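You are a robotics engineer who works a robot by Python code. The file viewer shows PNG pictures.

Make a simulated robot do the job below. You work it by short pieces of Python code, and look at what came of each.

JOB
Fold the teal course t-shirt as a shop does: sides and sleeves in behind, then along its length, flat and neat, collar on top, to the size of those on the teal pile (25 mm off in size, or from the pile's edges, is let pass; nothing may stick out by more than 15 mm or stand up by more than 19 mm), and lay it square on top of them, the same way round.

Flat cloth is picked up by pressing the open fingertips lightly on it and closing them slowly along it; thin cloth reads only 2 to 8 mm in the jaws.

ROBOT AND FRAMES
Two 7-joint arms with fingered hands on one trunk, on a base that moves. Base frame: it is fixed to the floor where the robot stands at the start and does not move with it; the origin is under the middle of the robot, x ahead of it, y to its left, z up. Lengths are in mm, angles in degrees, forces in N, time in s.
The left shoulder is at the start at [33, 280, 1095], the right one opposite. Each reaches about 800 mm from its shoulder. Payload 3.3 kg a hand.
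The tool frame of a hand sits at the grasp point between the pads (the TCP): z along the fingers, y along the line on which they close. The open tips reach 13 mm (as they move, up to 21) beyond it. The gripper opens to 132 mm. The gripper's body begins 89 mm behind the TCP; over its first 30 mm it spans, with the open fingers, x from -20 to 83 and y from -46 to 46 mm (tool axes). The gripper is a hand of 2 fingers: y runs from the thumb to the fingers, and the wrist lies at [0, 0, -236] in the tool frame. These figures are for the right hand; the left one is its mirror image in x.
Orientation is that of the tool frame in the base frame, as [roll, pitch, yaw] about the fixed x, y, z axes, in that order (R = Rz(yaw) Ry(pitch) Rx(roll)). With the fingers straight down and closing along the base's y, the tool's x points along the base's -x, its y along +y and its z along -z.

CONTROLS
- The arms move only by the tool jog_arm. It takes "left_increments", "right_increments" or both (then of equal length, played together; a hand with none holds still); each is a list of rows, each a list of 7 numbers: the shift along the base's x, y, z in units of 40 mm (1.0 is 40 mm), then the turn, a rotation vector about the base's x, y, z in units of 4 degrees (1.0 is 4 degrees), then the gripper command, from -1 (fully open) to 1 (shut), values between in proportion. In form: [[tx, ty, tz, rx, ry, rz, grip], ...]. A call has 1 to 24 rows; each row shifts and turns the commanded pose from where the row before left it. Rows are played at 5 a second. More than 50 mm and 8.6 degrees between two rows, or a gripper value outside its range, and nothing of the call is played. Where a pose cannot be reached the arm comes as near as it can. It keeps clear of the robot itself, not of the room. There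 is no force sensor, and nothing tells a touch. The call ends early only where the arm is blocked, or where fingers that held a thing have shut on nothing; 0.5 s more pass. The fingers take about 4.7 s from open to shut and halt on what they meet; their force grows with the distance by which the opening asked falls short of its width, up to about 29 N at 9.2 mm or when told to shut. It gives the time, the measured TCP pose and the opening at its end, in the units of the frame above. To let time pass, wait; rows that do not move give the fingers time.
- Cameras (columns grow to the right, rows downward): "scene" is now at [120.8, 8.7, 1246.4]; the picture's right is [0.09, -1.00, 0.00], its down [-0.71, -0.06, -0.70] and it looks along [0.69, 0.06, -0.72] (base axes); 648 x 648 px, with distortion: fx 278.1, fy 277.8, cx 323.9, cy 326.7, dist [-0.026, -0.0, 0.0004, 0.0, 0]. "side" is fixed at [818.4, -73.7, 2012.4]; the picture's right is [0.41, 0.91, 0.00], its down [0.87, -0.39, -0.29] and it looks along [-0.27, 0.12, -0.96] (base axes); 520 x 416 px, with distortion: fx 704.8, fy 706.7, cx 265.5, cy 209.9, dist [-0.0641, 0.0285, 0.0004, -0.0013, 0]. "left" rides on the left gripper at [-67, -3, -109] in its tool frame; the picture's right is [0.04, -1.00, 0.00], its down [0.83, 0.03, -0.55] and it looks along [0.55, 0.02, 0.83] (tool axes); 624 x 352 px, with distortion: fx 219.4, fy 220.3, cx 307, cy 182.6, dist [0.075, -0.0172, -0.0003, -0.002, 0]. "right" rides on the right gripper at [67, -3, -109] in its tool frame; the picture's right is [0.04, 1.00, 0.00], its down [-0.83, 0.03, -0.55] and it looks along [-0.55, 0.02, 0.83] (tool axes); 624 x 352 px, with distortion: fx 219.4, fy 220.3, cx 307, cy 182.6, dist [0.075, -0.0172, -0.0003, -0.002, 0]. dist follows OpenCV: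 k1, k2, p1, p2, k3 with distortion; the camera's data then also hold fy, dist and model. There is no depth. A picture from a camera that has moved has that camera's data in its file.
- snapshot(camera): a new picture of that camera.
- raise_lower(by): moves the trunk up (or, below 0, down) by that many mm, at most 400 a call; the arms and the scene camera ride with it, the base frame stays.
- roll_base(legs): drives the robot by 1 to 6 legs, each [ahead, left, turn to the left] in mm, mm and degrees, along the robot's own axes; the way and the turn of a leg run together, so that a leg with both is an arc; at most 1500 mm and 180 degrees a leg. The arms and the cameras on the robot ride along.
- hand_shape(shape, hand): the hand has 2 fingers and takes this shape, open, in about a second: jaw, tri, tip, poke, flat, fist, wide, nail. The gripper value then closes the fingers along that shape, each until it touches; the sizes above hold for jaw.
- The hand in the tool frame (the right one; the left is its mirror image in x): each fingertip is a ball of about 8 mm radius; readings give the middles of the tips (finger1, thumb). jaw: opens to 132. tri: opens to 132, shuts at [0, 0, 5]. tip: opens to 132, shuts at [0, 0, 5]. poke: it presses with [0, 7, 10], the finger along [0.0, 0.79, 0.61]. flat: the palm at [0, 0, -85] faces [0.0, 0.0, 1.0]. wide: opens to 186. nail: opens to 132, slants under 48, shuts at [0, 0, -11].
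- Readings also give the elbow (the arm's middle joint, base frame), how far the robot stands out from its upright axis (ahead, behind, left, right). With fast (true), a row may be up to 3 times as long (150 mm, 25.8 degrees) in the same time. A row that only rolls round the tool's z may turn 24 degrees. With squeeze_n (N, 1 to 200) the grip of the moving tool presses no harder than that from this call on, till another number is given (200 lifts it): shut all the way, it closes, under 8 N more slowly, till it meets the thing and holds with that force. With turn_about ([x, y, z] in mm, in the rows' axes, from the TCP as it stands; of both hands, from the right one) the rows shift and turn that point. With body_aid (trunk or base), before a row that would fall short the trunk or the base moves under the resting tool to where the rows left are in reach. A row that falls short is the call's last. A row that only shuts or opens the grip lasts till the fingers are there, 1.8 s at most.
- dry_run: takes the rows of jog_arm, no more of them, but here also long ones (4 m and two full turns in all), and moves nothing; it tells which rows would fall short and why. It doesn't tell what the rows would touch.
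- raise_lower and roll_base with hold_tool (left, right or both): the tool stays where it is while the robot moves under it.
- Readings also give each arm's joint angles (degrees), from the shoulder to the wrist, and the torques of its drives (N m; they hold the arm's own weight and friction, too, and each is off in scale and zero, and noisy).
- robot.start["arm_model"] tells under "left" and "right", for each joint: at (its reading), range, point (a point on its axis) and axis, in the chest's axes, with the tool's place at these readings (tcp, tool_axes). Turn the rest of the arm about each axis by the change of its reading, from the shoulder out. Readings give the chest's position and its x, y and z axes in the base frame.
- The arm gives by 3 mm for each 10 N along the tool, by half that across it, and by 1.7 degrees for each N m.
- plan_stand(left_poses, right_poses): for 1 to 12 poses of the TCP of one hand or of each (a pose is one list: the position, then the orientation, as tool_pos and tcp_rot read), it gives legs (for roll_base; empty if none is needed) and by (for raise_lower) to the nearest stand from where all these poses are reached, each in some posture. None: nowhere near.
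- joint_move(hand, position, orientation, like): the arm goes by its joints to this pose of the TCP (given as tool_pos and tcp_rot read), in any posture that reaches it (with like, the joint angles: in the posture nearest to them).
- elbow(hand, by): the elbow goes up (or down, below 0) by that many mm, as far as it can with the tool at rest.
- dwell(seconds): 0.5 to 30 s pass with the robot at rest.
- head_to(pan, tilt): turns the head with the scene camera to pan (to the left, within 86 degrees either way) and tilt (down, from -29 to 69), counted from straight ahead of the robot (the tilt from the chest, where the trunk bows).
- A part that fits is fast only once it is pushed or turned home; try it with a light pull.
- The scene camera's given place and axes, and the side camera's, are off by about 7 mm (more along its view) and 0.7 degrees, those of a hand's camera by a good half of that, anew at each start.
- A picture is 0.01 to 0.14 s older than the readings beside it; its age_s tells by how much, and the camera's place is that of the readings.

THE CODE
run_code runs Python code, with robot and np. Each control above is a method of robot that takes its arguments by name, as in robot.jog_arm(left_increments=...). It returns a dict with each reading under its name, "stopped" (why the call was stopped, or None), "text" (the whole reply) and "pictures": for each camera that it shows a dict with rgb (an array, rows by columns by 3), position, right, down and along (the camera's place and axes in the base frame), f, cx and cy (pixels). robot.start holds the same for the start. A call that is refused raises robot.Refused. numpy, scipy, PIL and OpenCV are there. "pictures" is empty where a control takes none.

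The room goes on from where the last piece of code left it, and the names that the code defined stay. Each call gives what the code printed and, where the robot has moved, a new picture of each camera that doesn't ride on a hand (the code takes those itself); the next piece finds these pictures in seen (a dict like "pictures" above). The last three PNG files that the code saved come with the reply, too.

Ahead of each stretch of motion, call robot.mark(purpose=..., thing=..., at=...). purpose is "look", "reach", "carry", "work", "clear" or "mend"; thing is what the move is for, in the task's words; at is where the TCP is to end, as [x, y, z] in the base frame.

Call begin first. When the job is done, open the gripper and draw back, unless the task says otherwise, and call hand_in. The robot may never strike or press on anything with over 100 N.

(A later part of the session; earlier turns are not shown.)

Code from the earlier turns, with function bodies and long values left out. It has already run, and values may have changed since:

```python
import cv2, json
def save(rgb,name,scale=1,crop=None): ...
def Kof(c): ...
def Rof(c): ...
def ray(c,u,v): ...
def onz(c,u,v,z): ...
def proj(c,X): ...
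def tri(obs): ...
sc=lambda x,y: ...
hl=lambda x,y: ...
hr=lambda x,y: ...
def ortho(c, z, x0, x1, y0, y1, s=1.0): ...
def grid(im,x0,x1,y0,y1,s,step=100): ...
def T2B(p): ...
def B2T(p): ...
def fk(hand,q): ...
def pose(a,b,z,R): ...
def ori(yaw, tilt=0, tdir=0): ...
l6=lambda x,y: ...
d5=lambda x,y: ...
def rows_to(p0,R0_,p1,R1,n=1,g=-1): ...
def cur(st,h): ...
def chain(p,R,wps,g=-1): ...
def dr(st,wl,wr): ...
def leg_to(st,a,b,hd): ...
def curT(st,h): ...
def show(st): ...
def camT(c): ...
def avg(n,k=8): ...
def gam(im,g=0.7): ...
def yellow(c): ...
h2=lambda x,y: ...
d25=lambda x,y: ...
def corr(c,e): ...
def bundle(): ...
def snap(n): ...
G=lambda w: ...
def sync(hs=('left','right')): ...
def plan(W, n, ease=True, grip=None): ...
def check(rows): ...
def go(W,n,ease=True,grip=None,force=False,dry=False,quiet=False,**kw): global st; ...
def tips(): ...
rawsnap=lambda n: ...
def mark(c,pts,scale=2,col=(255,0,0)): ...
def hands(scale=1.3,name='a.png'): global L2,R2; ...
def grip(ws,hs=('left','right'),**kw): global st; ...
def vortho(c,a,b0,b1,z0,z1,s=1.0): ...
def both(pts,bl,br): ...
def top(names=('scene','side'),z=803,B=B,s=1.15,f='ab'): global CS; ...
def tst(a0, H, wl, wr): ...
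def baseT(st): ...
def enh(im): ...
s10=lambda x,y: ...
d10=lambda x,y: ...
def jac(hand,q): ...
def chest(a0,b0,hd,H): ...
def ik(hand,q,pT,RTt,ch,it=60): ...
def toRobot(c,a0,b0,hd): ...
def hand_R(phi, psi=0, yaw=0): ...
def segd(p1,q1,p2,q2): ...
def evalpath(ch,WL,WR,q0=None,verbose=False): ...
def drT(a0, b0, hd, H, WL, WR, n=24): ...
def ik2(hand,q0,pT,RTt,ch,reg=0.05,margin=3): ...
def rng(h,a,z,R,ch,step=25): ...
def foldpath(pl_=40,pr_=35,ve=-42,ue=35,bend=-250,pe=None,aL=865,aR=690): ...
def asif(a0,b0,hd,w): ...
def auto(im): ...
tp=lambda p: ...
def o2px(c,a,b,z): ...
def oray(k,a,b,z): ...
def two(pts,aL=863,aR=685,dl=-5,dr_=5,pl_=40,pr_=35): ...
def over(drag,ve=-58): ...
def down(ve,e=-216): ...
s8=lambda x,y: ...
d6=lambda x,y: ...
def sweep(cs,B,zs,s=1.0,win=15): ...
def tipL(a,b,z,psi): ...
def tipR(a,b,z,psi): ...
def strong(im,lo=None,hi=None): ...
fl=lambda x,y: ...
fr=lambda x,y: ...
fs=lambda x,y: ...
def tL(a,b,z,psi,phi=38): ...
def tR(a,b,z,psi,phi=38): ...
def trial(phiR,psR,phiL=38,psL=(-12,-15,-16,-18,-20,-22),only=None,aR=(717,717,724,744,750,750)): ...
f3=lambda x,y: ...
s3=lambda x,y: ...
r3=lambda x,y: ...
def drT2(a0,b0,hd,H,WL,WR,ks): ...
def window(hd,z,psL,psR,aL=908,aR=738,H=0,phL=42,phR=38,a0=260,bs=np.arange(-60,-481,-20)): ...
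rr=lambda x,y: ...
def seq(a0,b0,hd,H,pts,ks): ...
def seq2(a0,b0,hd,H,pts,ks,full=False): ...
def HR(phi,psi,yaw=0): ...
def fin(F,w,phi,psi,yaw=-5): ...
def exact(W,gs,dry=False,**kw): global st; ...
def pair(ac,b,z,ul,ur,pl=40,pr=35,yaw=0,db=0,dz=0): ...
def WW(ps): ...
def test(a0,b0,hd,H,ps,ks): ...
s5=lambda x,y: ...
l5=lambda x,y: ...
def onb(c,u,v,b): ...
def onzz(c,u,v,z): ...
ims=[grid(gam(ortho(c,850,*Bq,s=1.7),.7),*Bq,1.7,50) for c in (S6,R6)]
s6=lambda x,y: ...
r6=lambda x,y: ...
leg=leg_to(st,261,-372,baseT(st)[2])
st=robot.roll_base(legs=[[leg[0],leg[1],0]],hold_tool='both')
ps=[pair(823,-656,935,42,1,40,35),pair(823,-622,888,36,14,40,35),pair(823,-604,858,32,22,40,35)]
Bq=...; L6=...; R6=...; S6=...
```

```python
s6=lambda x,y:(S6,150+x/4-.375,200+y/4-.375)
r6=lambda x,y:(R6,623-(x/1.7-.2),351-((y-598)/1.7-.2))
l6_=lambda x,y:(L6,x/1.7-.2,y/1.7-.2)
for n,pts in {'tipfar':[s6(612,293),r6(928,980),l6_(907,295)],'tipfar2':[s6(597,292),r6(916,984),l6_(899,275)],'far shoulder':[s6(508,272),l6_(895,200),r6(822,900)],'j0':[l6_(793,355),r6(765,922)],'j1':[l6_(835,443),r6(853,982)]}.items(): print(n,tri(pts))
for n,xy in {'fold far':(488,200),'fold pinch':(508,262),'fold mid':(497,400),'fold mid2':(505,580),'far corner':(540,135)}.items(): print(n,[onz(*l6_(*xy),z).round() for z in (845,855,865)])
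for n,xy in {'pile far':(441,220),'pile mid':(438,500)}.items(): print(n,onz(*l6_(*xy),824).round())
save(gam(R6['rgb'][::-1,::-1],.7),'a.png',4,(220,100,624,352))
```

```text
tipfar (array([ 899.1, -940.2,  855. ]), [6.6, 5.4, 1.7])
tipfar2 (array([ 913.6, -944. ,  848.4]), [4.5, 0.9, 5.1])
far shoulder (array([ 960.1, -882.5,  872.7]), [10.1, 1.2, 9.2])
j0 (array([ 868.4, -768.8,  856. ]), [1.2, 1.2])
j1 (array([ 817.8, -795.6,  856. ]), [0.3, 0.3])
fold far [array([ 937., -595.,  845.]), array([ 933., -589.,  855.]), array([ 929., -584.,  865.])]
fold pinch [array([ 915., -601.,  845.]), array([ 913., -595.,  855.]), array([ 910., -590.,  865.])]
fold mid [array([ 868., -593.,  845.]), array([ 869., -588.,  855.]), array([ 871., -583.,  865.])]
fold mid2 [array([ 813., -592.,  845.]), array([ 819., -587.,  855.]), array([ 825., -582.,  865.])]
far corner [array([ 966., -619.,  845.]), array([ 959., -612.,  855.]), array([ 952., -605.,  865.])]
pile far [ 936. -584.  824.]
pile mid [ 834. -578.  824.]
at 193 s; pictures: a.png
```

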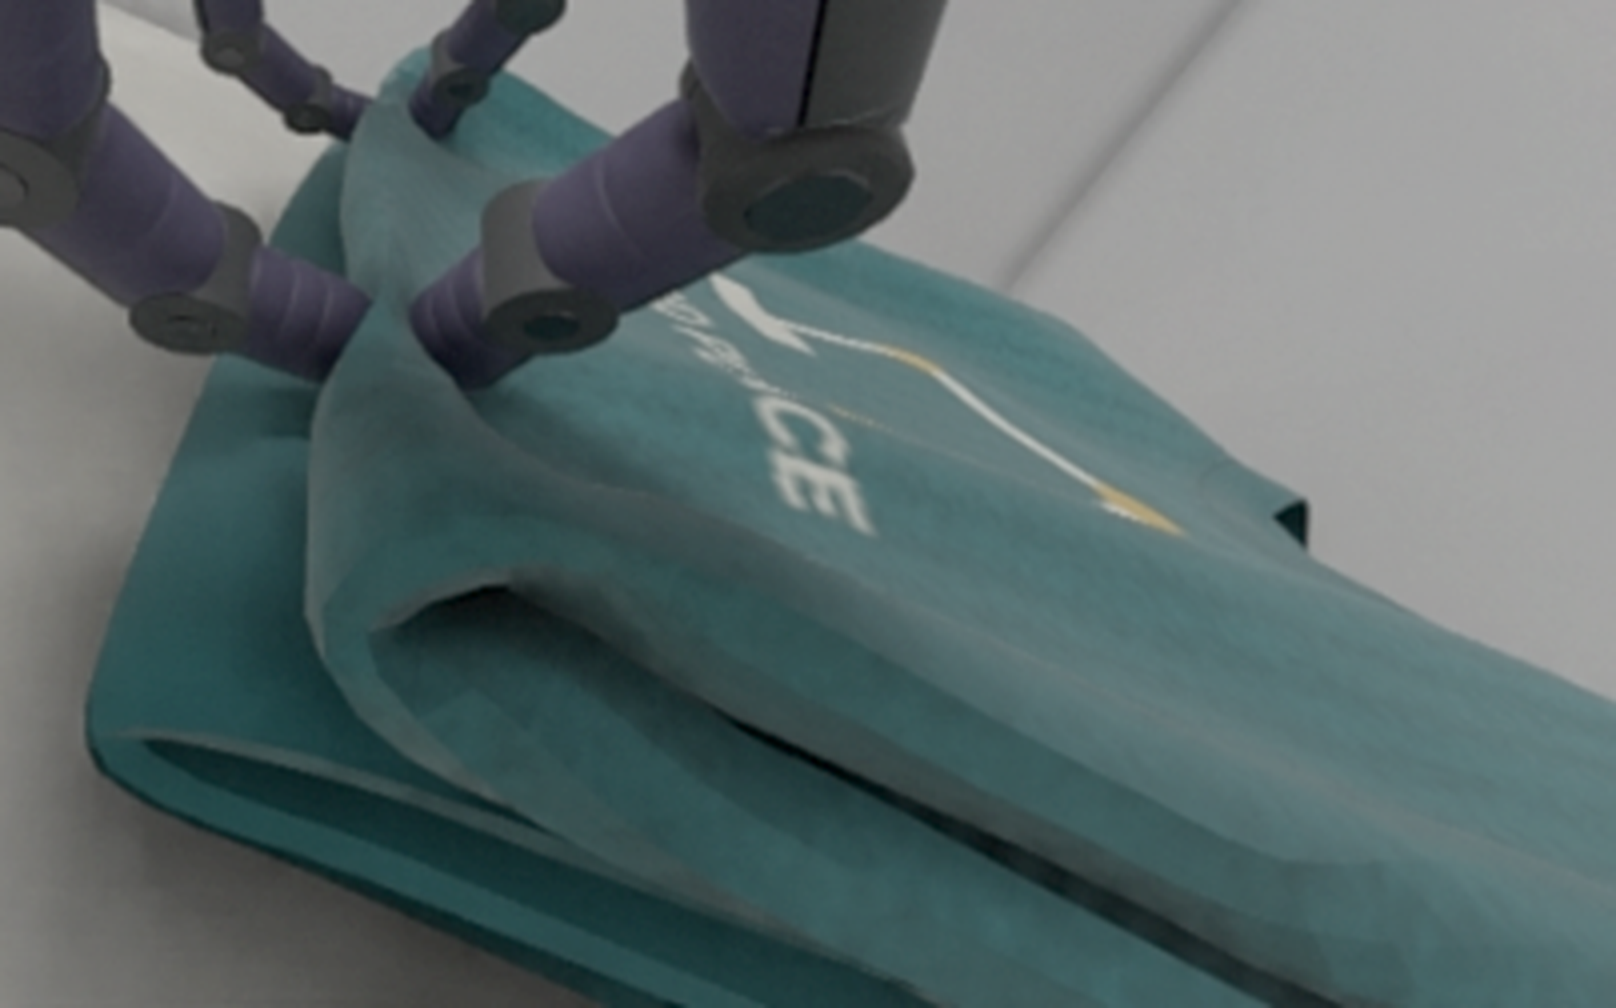

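```python
pe=pair(823,-590,855,32,22,40,35)
robot.mark(purpose='carry',thing='folded teal t-shirt onto the teal pile',at=list(T2B(pe[0][0])))
ps=[pair(823,-598,857,32,22,40,35),pair(823,-593,856,32,22,40,35),pe]
def sh(p,d): return tuple((w[0]+np.array(d,float),w[1]) for w in p)
rel=[sh(pe,[0,2,1]),sh(pe,[0,5,3]),sh(pe,[0,8,5]),sh(pe,[0,12,7]),sh(pe,[0,17,10])]+[pair(823,-562,874,30,18,40,35),pair(823,-556,895,28,15,40,35)]
ok=exact(WW(ps+rel),[1,1,1]+[G(w) for w in (16,22,28,34,40,45,45)],dry=True)
if ok:
    exact(WW(ps),[1,1,1])
    robot.mark(purpose='clear',thing='folded teal t-shirt on the teal pile',at=list(T2B([850,-640,1030])))
    exact(WW(rel),[G(w) for w in (16,22,28,34,40,45,45)])
    L7=avg('left',2);R7=avg('right',2)
    save(gam(np.vstack([L7['rgb'],R7['rgb'][::-1,::-1]]),.7),'b.png',1.7)
```

```text
{'left': (np.float64(21.9), np.float64(2.0)), 'right': (np.float64(22.0), np.float64(4.0))} right hand would fall short: row 7, 8, 9, 10 (row 7: the arm would meet the robot's body; short by 4.0 mm and 0.0 degrees; no clear posture reaches the last pose from here; it does with the base 71.0 mm ahead and 71.0 to the left; it does with the tool turned by [10.0, 7.0, 8.0] degrees about the base axes; with body_aid the rob
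at 193 s; pictures: scene, side
```

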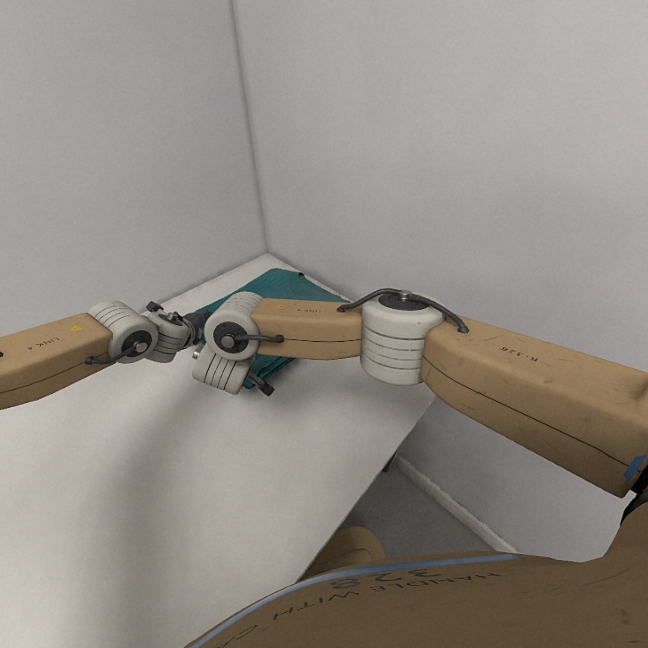

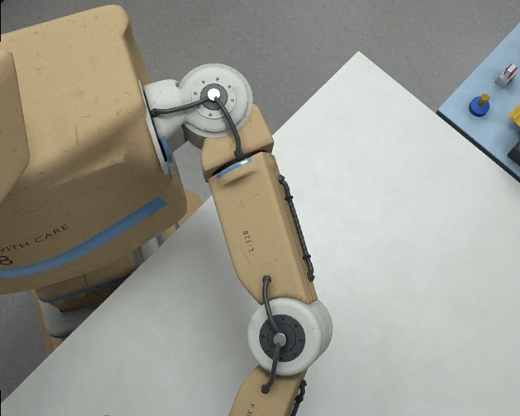

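```python
ps=[pair(823,-599,857,32,21,40,35),pair(823,-594,856,32,20,40,35),pair(823,-591,855,32,19,40,35)]
rel=[pair(823,-589,856,31,18,40,35),pair(823,-586,857,30,16.5,40,35),pair(823,-583,858,29,15,40,35),pair(823,-579,860,28,13,40,35),pair(823,-574,863,27,11,40,35),pair(823,-566,875,26,8,40,35),pair(823,-564,900,25,6,40,35)]
gs=[G(w) for w in (16,22,28,34,40,45,45)]
ok=exact(WW(ps+rel),[1,1,1]+gs,dry=True)
if ok:
    robot.mark(purpose='carry',thing='folded teal t-shirt onto the teal pile',at=list(T2B(ps[-1][0][0])))
    exact(WW(ps),[1,1,1])
    Wv={'left':[([880,-575,965],HR(40,26)),([835,-650,1040],HR(40,34))],'right':[([715,-600,950],HR(35,4)),([610,-770,950],HR(35,0))]}
    robot.mark(purpose='clear',thing='folded teal t-shirt on the teal pile',at=list(T2B(Wv['left'][-1][0])))
    exact(WW(rel),gs)
    L7=avg('left',2);R7=avg('right',2)
    save(gam(np.vstack([L7['rgb'],R7['rgb'][::-1,::-1]]),.7),'b.png',1.7)
    print(go(Wv,10,dry=True))
```

```text
{'left': (np.float64(25.1), np.float64(1.0)), 'right': (np.float64(25.2), np.float64(3.0))} every row is in reach
{'left': (np.float64(5.1), np.float64(0.0)), 'right': (np.float64(5.1), np.float64(1.0))} every row is in reach
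stopped None clock 193.6 base T [ 260.  -374.   -28.8] chest [ 269.3 -379.1 1197.2] travel [-479.0, 282.0] pitch 1.7
  left [ 900.  -585.3  856.8] z [ 61. -45. -65.] y [  6.  85. -53.] gap 5.3 q [  83.2    9.5 -111.2   59.5  -28.1  -29.4 -100. ] elb [ 679.4 -260.1 1146. ]
  right [ 740.9 -586.   858. ] z [ 57. -27. -77.] y [  0.  95. -33.] gap 6.7 q [ 73.3 -14.8 -83.6  56.  -62.4 -54.7  17.7] elb [ 425.3 -669.4 1115. ]
{'left': (np.float64(25.1), np.float64(1.0)), 'right': (np.float64(25.2), np.float64(3.0))} every row is in reach
stopped None clock 195.5 base T [ 260.3 -373.9  -28.8] chest [ 269.7 -379.  1197.2] travel [-479.0, 282.0] pitch 1.7
  left [ 900.  -557.3  901.2] z [ 62. -37. -69.] y [  6.  90. -42.] gap 45.8 q [  90.6   12.4 -107.9   67.5  -43.5  -30.8  -96.3] elb [ 688.1 -249.7 1185. ]
  right [ 740.9 -559.6  903.4] z [ 57.  -9. -82.] y [  0.  99. -11.] gap 45.0 q [ 75.3 -11.5 -72.   62.6 -70.  -49.3  23.7] elb [ 425.6 -689.1 1128. ]
{'left': (np.float64(27.8), np.float64(1.8)), 'right': (np.float64(35.1), np.float64(0.9))} every row is in reach
True
at 195 s; pictures: scene, side, b.png
```

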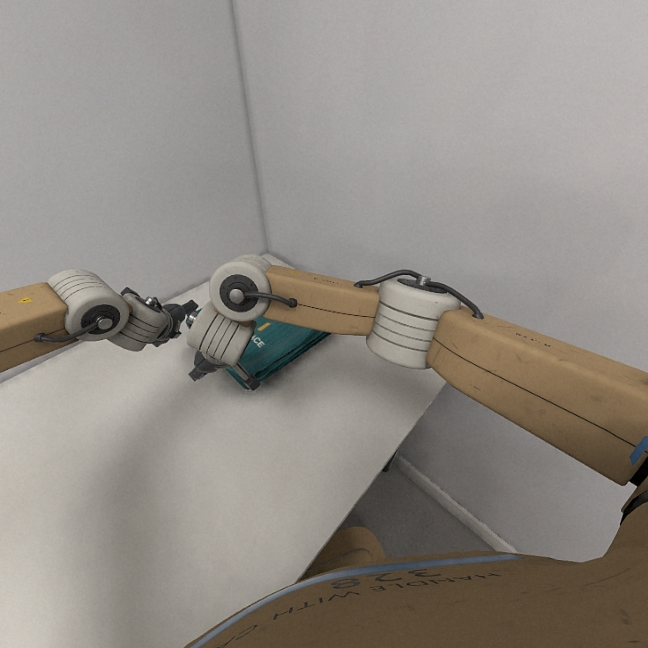

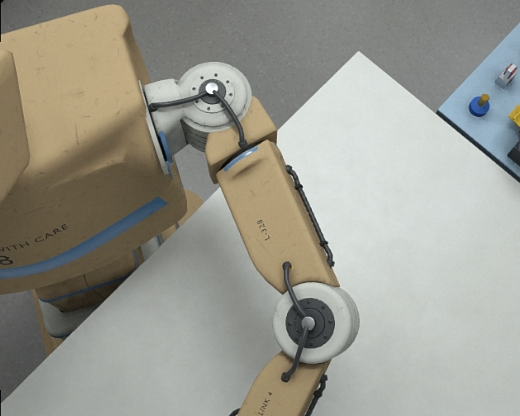

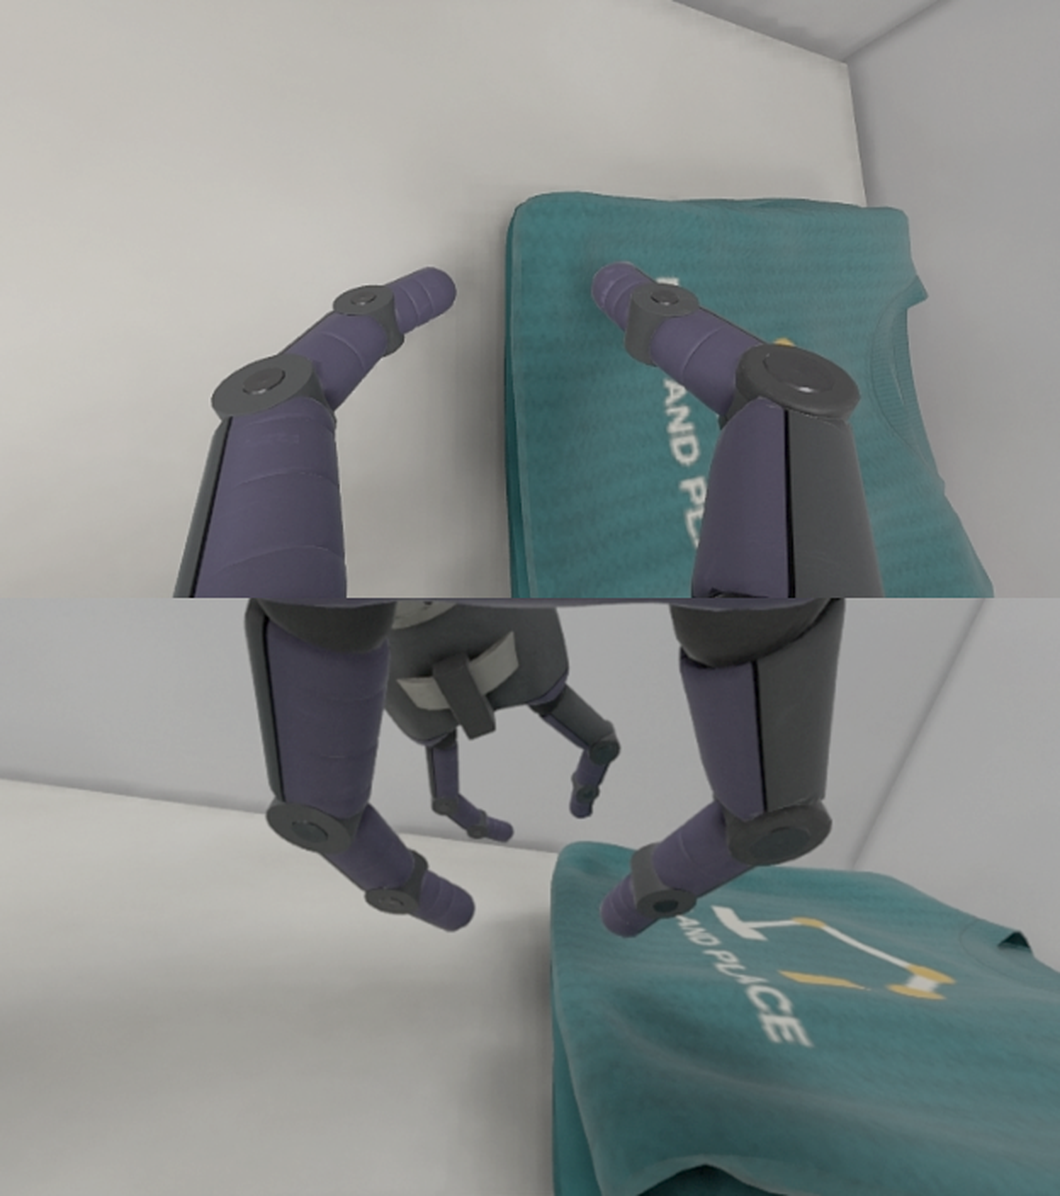

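```python
Wv={'left':[([880,-575,965],HR(40,26)),([830,-655,1020],HR(40,34))],'right':[([715,-600,950],HR(35,4)),([590,-760,930],HR(38,0))]}
robot.mark(purpose='clear',thing='folded teal t-shirt on the teal pile',at=list(T2B(Wv['left'][-1][0])))
go(Wv,13,grip={'left':G(110),'right':G(110)})
S8=avg('scene',5);L8=avg('left',5);R8=avg('right',5)
save(gam(S8['rgb'],.7),'a.png',5,(170,240,380,410))
save(gam(np.vstack([L8['rgb'],R8['rgb'][::-1,::-1]]),.7),'b.png',2)
Bq=(640,1010,-1000,-530)
save(np.hstack([grid(gam(ortho(c,853,*Bq,s=1.6),.7),*Bq,1.6,50) for c in (S8,L8)]),'c.png')
```

```text
{'left': (np.float64(23.9), np.float64(1.4)), 'right': (np.float64(28.7), np.float64(0.7))} every row is in reach
stopped None clock 199.1 base T [ 259.1 -375.8  -28.8] chest [ 268.5 -381.  1195.9] travel [-479.0, 282.0] pitch 1.7
  left [ 829.7 -651.4 1019.4] z [ 64. -43. -64.] y [ -0.  83. -56.] gap 108.3 q [ 99.7  -2.2 -95.8  63.2 -60.9 -33.4 -79.2] elb [ 650.  -313.9 1235. ]
  right [ 590.7 -758.2  929.5] z [ 61.   0. -79.] y [ -0. 100.   0.] gap 109.4 q [ 83.7  44.  -83.3 117.6 -63.6 -29.5  35.3] elb [ 258.3 -901.6 1169. ]
at 199 s; pictures: scene, side, a.png, b.png, c.png
```

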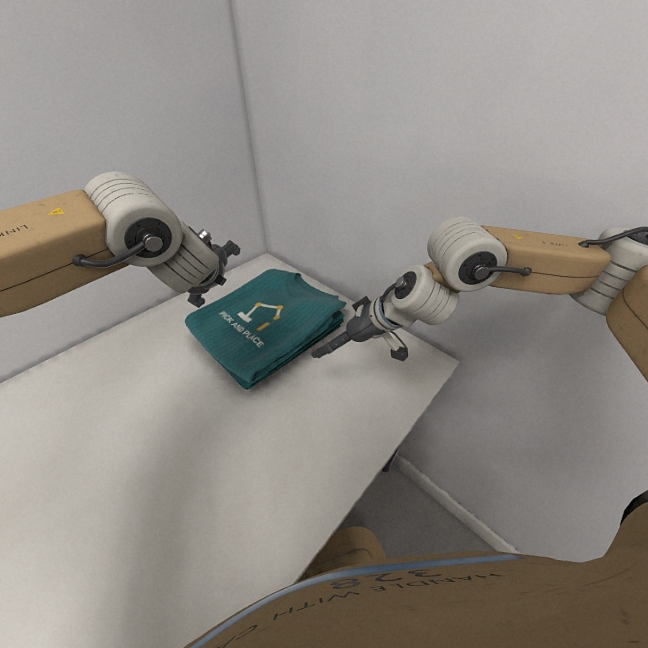

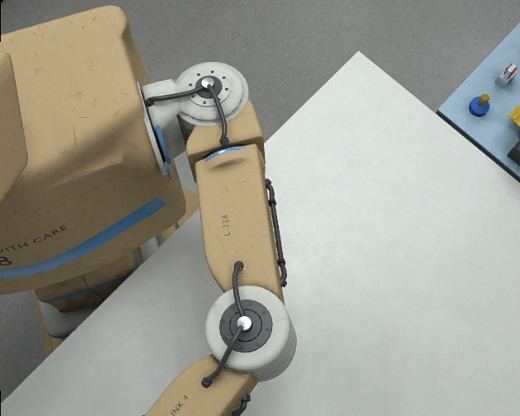

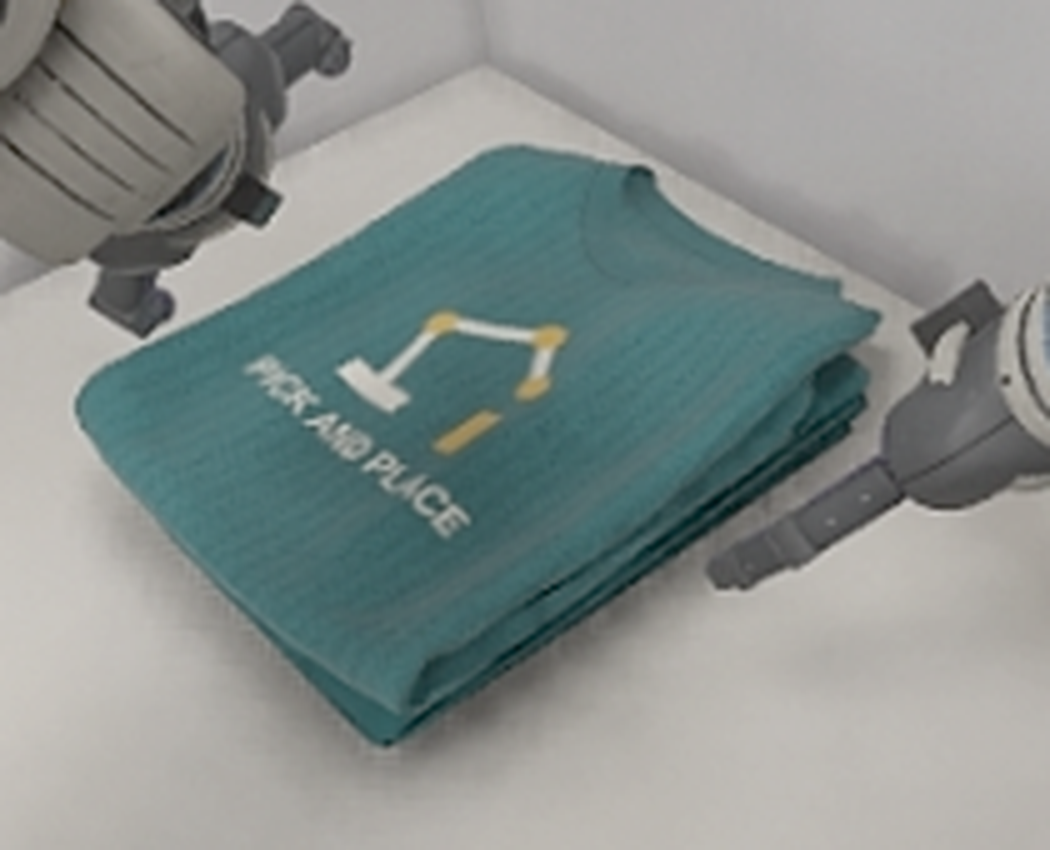

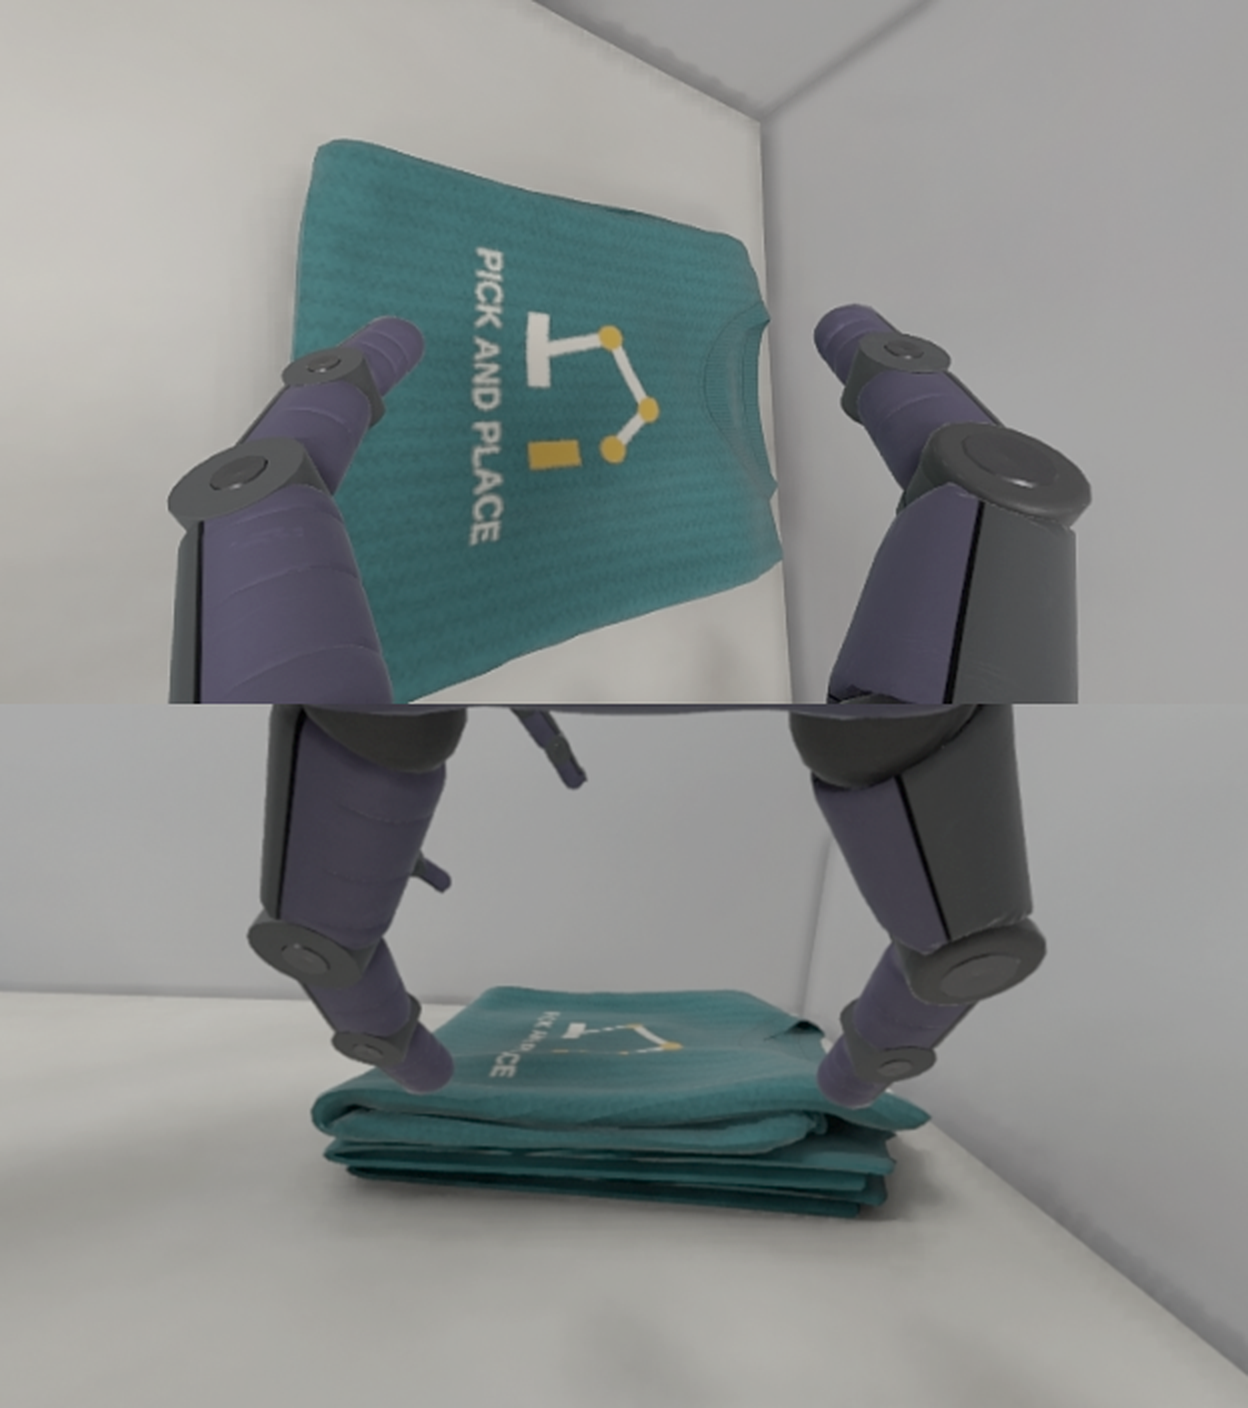

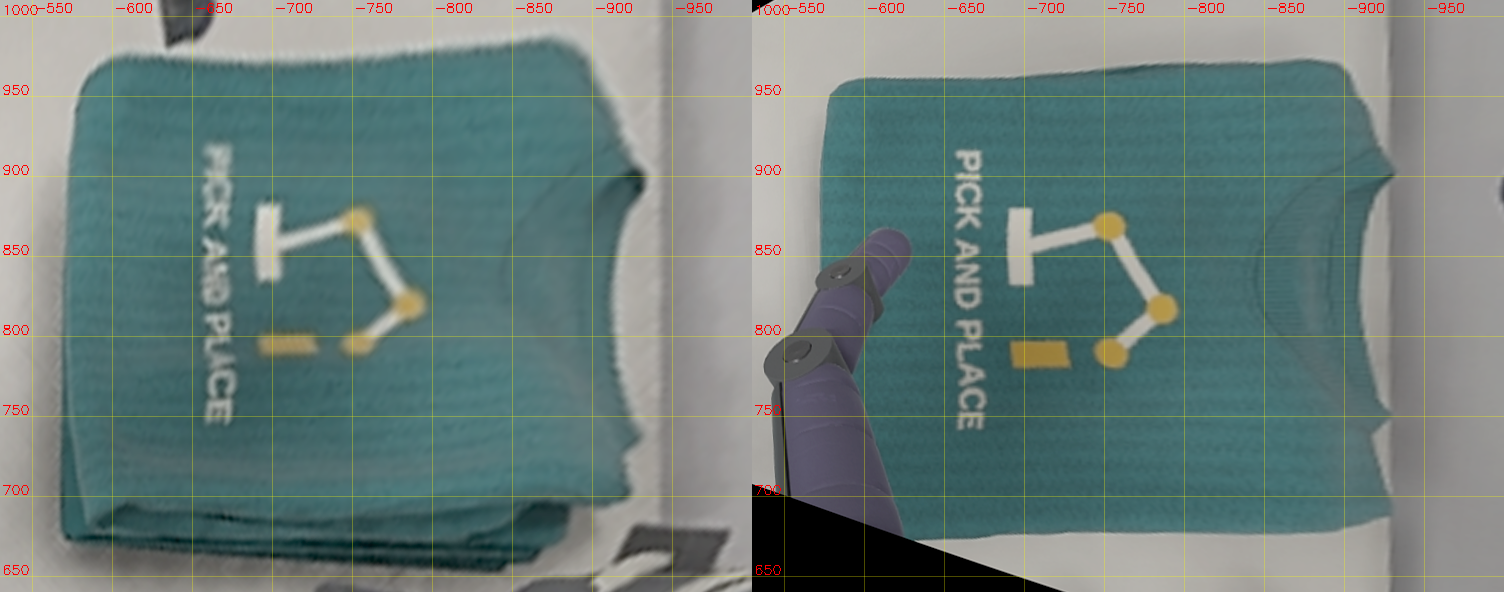

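```python
Bq=(660,990,-950,-550)
zs=np.arange(826,886,1.0)
Z1,Q1=sweep([L8,S8],Bq,zs,s=1.5,win=22)
Z2,Q2=sweep([L8,L7],Bq,zs,s=1.5,win=22)
Z3,Q3=sweep([L8,R7],Bq,zs,s=1.5,win=22)
def colmap(Z,Q,t=.3): return grid((cv2.applyColorMap(np.clip((Z-835)/45*255,0,255).astype(np.uint8),cv2.COLORMAP_TURBO)[...,::-1]*(Q>t)[...,None]).astype(np.uint8),*Bq,1.5,50)
save(np.hstack([colmap(Z1,Q1),colmap(Z2,Q2),colmap(Z3,Q3)]),'a.png')
def table(Z,Q,t=.3):
    bs=list(range(-590,-930,-20));print('   ',' '.join('%4d'%b for b in bs))
    for a in range(955,684,-15): print(a,' '.join(('%4d'%Z[int((Bq[1]-a)*1.5),int((Bq[3]-b)*1.5)] if Q[int((Bq[1]-a)*1.5),int((Bq[3]-b)*1.5)]>t else '   .') for b in bs))
table(Z1,Q1);table(Z2,Q2)
save(strong(R8['rgb'][::-1,::-1],10,130),'b.png',4.5,(145,125,480,275))
print(L8['position'],R8['position'],S8['position'])
```

```text
-590 -610 -630 -650 -670 -690 -710 -730 -750 -770 -790 -810 -830 -850 -870 -890 -910
955  871  872  871  869  867  866  863  862  861  860  863  866  869  871  868  867  853
940  869  872  871  869  867  865  862  862  838  838  838  867  869  870  868  842  857
925  853  873  840  857  857  858  860  839  838  838  838  836  865  866  840  861  861
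910  849  859  857  856  857  857  856  856  855  855  855  856  834  834  859  874  857
895  847  859  857  856  856  856  856  856  855  855  853  853  852  853  854  854  843
880  846  859  856  856  856  856  855  856  856  856  854  852  851  851  853    .  843
865  845  859  855  854  854  855  855  856  857  858  855  853  851  852  852  844  843
850  843    .  853  853  853  854  855  856  856  856  856  854  852  853  853  845  844
835    .    .  852  853  854  856  856  856  855  855  856  855  853  855  853  847  845
820    .    .  853  856  856  856  856  856  856  856  856  856  855  855  854  850  846
805    .    .  853  856  857  857  857  857  857  857  856  856  840  826  863  854  847
790    .  878  832  857  858  858  858  859  859  858  856  866  839  826  867  856  852
775    .  878  833  862  863  862  861  861  861  861  865  866  839  869  869  863  856
760    .  859  859  862  863  862  862  863  863  863  864  865  826  871  870  865  855
745    .  858  858  859  859  858  857  858  859  861  863  865  869  873  852  828  843
730    .  879  868  857  857  857  857  857  858  860  863  866  838  876  842  843  843
715    .    .    .  848  859  869  857  857  870  860  876  849  839  827    .  832  854
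700    .  866    .  838  838  836  833  855  833  833  879  881  840  882  846  863  862
685  845  866    .  876  878  857  856  855  855  844  834  859  862  833  836  863  862
    -590 -610 -630 -650 -670 -690 -710 -730 -750 -770 -790 -810 -830 -850 -870 -890 -910
955  863  865  864  861  854  847  845  847  850  853  853  853  855  869  870  869    .
940  863  867  865  863  857  854  856  855  859  862  866  873  866  871  863  858  858
925  841  883  863  854  854  856  856  856  856  857  858  861  861  866  861  858  857
910  841  858    .  854  854  856  856  855  855  855  855  856  859  860  854    .  858
895  838  858    .    .    .    .    .  855  854  855  854  853  852  852  852    .  842
880  860  857    .    .    .    .    .    .    .  885    .  852  851  851  851  845  842
865  860  857    .  851  851    .    .    .    .    .    .    .  852  851    .  842  842
850    .    .  852  851  851    .    .    .    .    .    .    .    .  852    .  854  841
835    .    .  851  852  852    .    .    .    .    .    .  885    .  853    .  855  842
820    .    .  851  853  855    .    .    .  880    .    .  885  855  870  868  833  842
805    .    .  852  855  856  855    .    .    .    .    .    .  858  858  869    .  842
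790    .    .  826  856  856    .    .    .    .    .  884  865  862  862  834    .  842
775    .    .    .    .    .    .    .    .    .    .  884  866  868  868  839  839  842
760    .    .    .    .    .    .    .    .    .    .    .  864  868  843  843    .  843
745    .    .    .    .    .    .    .    .  876    .    .    .  867  843  843  849    .
730    .    .    .    .  826    .    .    .    .    .  868    .    .  843  846  849  858
715    .    .    .    .  826    .    .    .  826  843    .    .  853  877    .    .  863
700    .    .    .    .    .    .    .    .    .    .    .  838  848    .    .    .    .
685    .    .    .    .    .    .    .    .    .    .    .    .    .    .    .    .    .
[ 812.2 -585.7 1118.5] [ 471.4 -761.8  976.1] [ 345.6 -448.9 1351.5]
at 199 s; pictures: a.png, b.png
```

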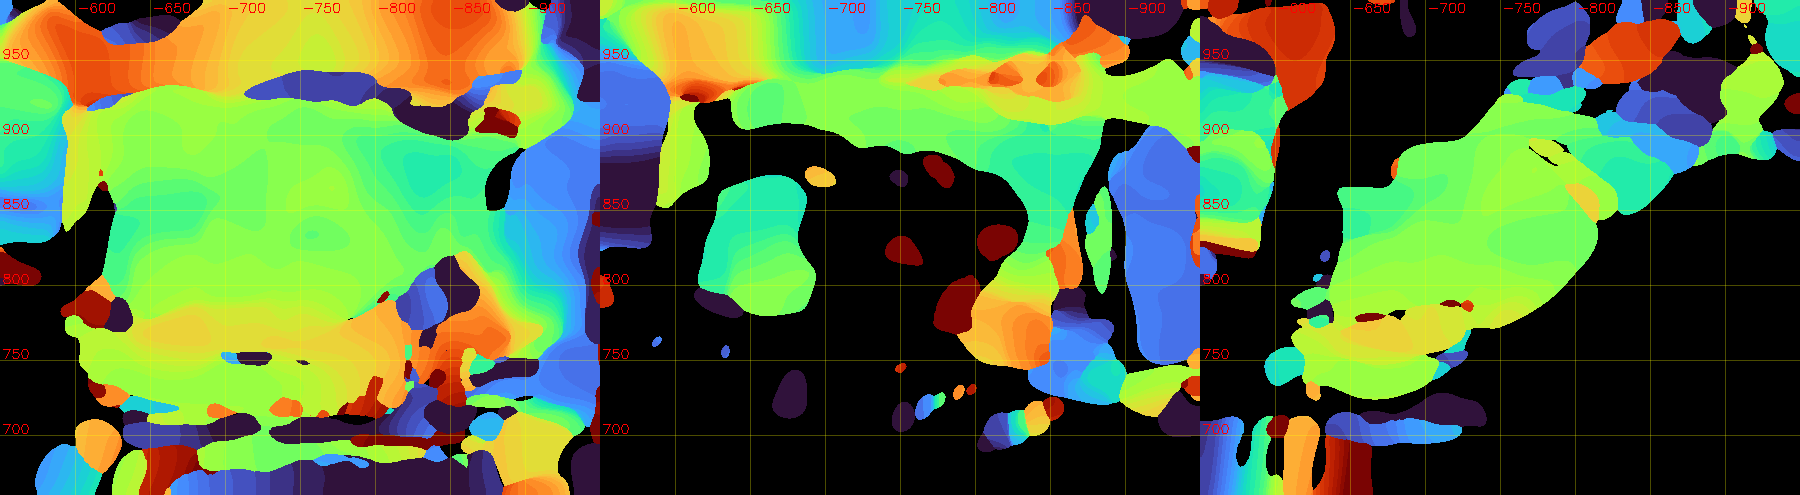

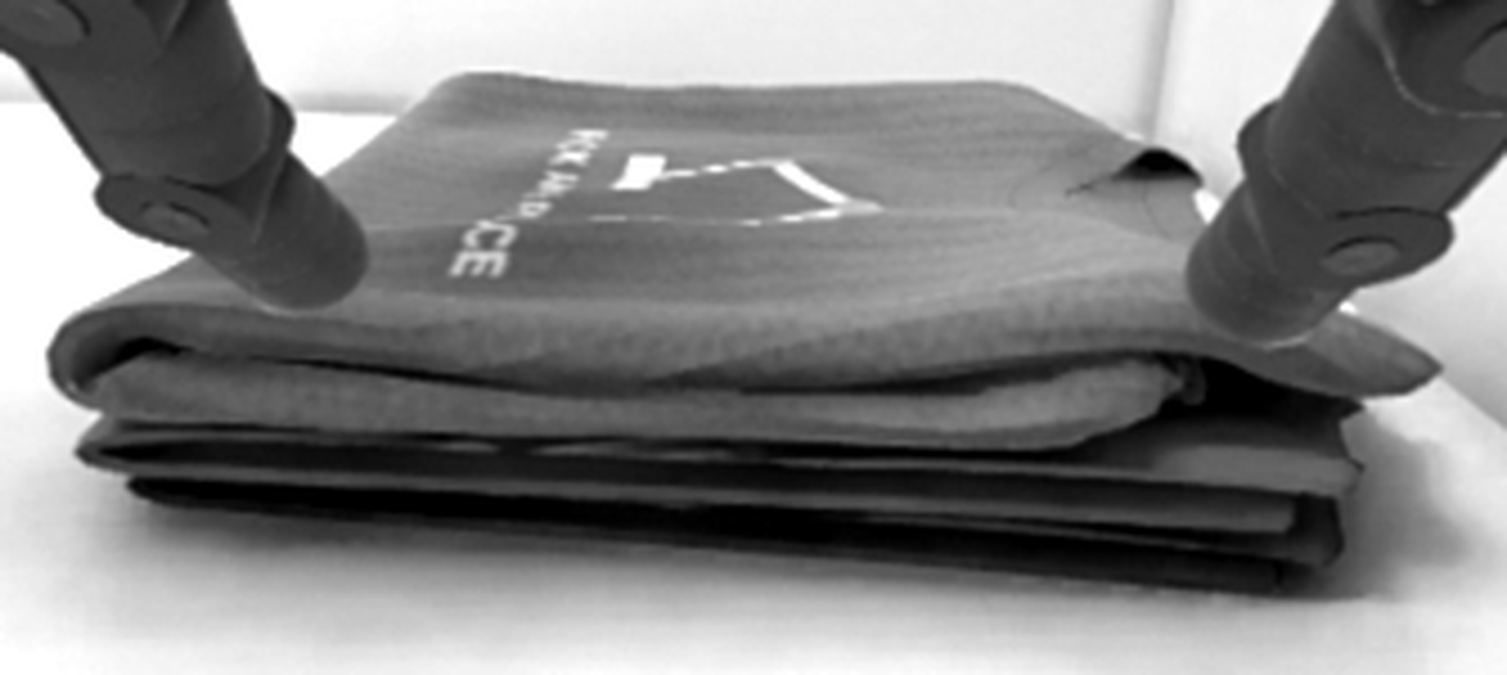

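```python
s8=lambda x,y:(S8,170+x/5-.4,240+y/5-.4)
l8=lambda x,y:(L8,x/2-.25,y/2-.25)
r8=lambda x,y:(R8,623-(145+x/4.5-.39),351-(125+y/4.5-.39))
for n,pts in {'near shoulder tip':[s8(880,318),l8(782,560),r8(1440,370)],'near collar tip':[s8(840,282),l8(776,488)],'far collar tip':[s8(652,172),l8(769,321),r8(1190,162)],'hem near corner':[s8(812,385),r8(1175,378)],
 'near fold corner':[s8(408,710),r8(62,375)],'notch':[s8(425,660),r8(150,338)],'j0':[s8(440,323),l8(610,337),r8(778,162)],'j1':[s8(551,338),l8(648,409),r8(860,205)],'pile near fold':[s8(385,745),r8(80,455)]}.items(): print(n,tri(pts))
# silhouettes: far edge in the low right view against the far edge in the top view
def onplane_a(c,u,v,a):
    p0=np.array(c['position']);d=onz(c,u,v,800.)-p0;return p0+d*(a-p0[0])/d[0]
print('far skyline');
for x,y in [(470,72),(520,73),(600,80),(700,86),(800,86),(900,83),(980,80),(1020,84)]: print([onplane_a(*r8(x,y),a).round(0) for a in (940,950)])
print('near ridge')
for x,y in [(110,305),(200,300),(400,295),(600,300),(800,290),(1000,272),(1100,268)]: print([onplane_a(*r8(x,y),a).round(0) for a in (700,715)])
print('2nd ridge')
for x,y in [(600,220),(750,222),(900,208),(1000,208),(1080,212),(1150,235)]: print([onplane_a(*r8(x,y),a).round(0) for a in (745,760,775)])
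save(strong(L8['rgb'],40,130),'a.png',4,(130,50,410,352))
save(strong(S8['rgb'],20,110),'b.png',8,(265,260,360,385))
```

```text
near shoulder tip (array([ 692.1, -914. ,  862.8]), [1.9, 1.4, 0.7])
near collar tip (array([ 744.8, -941.5,  841.2]), [0.5, 0.5])
far collar tip (array([ 899. , -934.9,  850.4]), [3.3, 2.0, 2.3])
hem near corner (array([ 685.9, -851.1,  860. ]), [1.7, 1.7])
near fold corner (array([ 680.6, -588. ,  855.9]), [1.3, 1.3])
notch (array([ 689.3, -605.3,  863. ]), [0.3, 0.3])
j0 (array([ 869.2, -751.9,  856.3]), [1.4, 1.2, 2.3])
j1 (array([ 817. , -784.7,  855.9]), [1.1, 0.8, 1.6])
pile near fold (array([ 692.9, -578.1,  826.2]), [0.9, 0.9])
far skyline
[array([ 940., -603.,  878.]), array([ 950., -600.,  876.])]
[array([ 940., -627.,  878.]), array([ 950., -624.,  876.])]
[array([ 940., -666.,  875.]), array([ 950., -664.,  873.])]
[array([ 940., -714.,  874.]), array([ 950., -713.,  871.])]
[array([ 940., -763.,  875.]), array([ 950., -763.,  873.])]
[array([ 940., -810.,  877.]), array([ 950., -811.,  875.])]
[array([ 940., -848.,  879.]), array([ 950., -850.,  877.])]
[array([ 940., -867.,  878.]), array([ 950., -869.,  876.])]
near ridge
[array([ 700., -589.,  866.]), array([ 715., -578.,  859.])]
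[array([ 700., -612.,  868.]), array([ 715., -602.,  861.])]
[array([ 700., -662.,  871.]), array([ 715., -655.,  864.])]
[array([ 700., -713.,  870.]), array([ 715., -709.,  863.])]
[array([ 700., -763.,  875.]), array([ 715., -764.,  868.])]
[array([ 700., -813.,  881.]), array([ 715., -816.,  875.])]
[array([ 700., -837.,  883.]), array([ 715., -842.,  877.])]
2nd ridge
[array([ 745., -704.,  875.]), array([ 760., -701.,  870.]), array([ 775., -698.,  864.])]
[array([ 745., -748.,  876.]), array([ 760., -748.,  870.]), array([ 775., -747.,  865.])]
[array([ 745., -792.,  881.]), array([ 760., -794.,  876.]), array([ 775., -796.,  871.])]
[array([ 745., -821.,  882.]), array([ 760., -824.,  877.]), array([ 775., -827.,  872.])]
[array([ 745., -844.,  882.]), array([ 760., -848.,  876.]), array([ 775., -853.,  871.])]
[array([ 745., -864.,  875.]), array([ 760., -870.,  870.]), array([ 775., -875.,  864.])]
at 199 s; pictures: a.png, b.png
```

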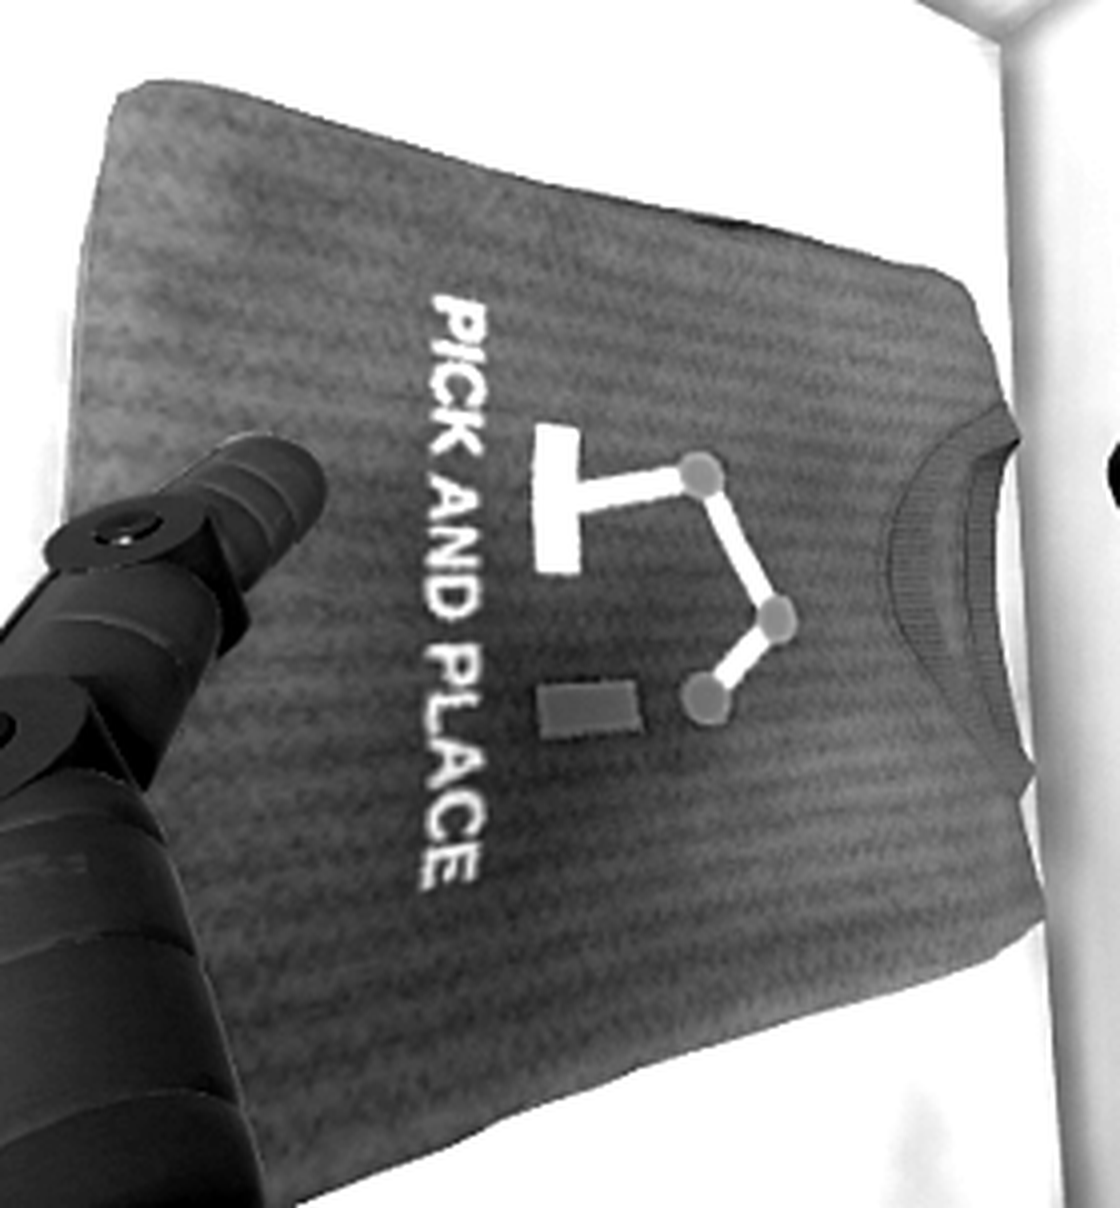

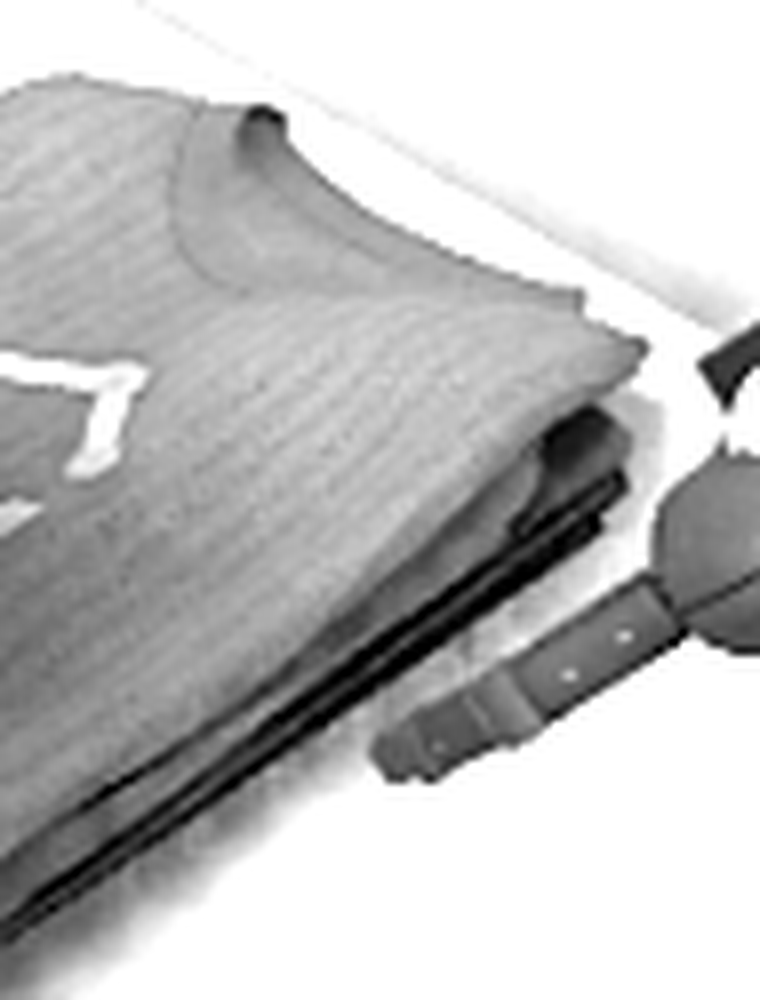

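```python
Wr={'right':[([612,-830,890],HR(42,2)),([635,-885,840],HR(45,0,4))]}
ch=chest(259,-375.8,-28.8,100);q=st['right_joint angles']
for w in Wr['right']:
    q,e,P=ik2('right',q,*w,ch);print(q.round(),round(e,1),P[3].round(),P[5].round())
if go(Wr,8,dry=True):
    robot.mark(purpose='mend',thing='bulge at the near shoulder of the folded teal t-shirt',at=list(T2B(Wr['right'][-1][0])))
    go(Wr,8)
    R9=avg('right',6)
    save(gam(R9['rgb'][::-1,::-1],.6),'a.png',2.2)
    g=R9['rgb'][::-1,::-1].astype(float);g=np.log(g[...,1]+g[...,2]+6);g=np.clip((g-np.log(14))/(np.log(260)-np.log(14)),0,1)*255
    save(np.dstack([g]*3),'b.png',6,(200,150,420,290))
```

```text
[ 77.  50. -86. 105. -43. -27.  10.] 0.1 [ 226. -914. 1141.] [ 454. -824. 1066.]
[ 71.  49. -89.  83. -28.  -9.  -9.] 0.1 [ 228. -908. 1117.] [ 468. -897. 1007.]
{'right': (np.float64(25.3), np.float64(1.8))} every row is in reach
{'right': (np.float64(25.3), np.float64(1.8))} every row is in reach
stopped None clock 201.2 base T [ 258.9 -376.4  -28.8] chest [ 268.2 -381.5 1195.9] travel [-479.0, 282.0] pitch 1.7
  left [ 829.5 -651.5 1019.5] z [ 64. -43. -64.] y [ -0.  83. -56.] gap 108.3 q [ 99.7  -2.1 -95.8  63.4 -61.  -33.4 -79.1] elb [ 650.  -313.9 1235. ]
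  right [ 635.7 -883.5  839.4] z [ 70.   5. -71.] y [ -7. 100.   0.] gap 109.4 q [ 68.   48.5 -85.   83.2 -29.4  -9.2 -10.2] elb [ 224.2 -902.4 1114. ]
at 201 s; pictures: scene, side, a.png, b.png
```

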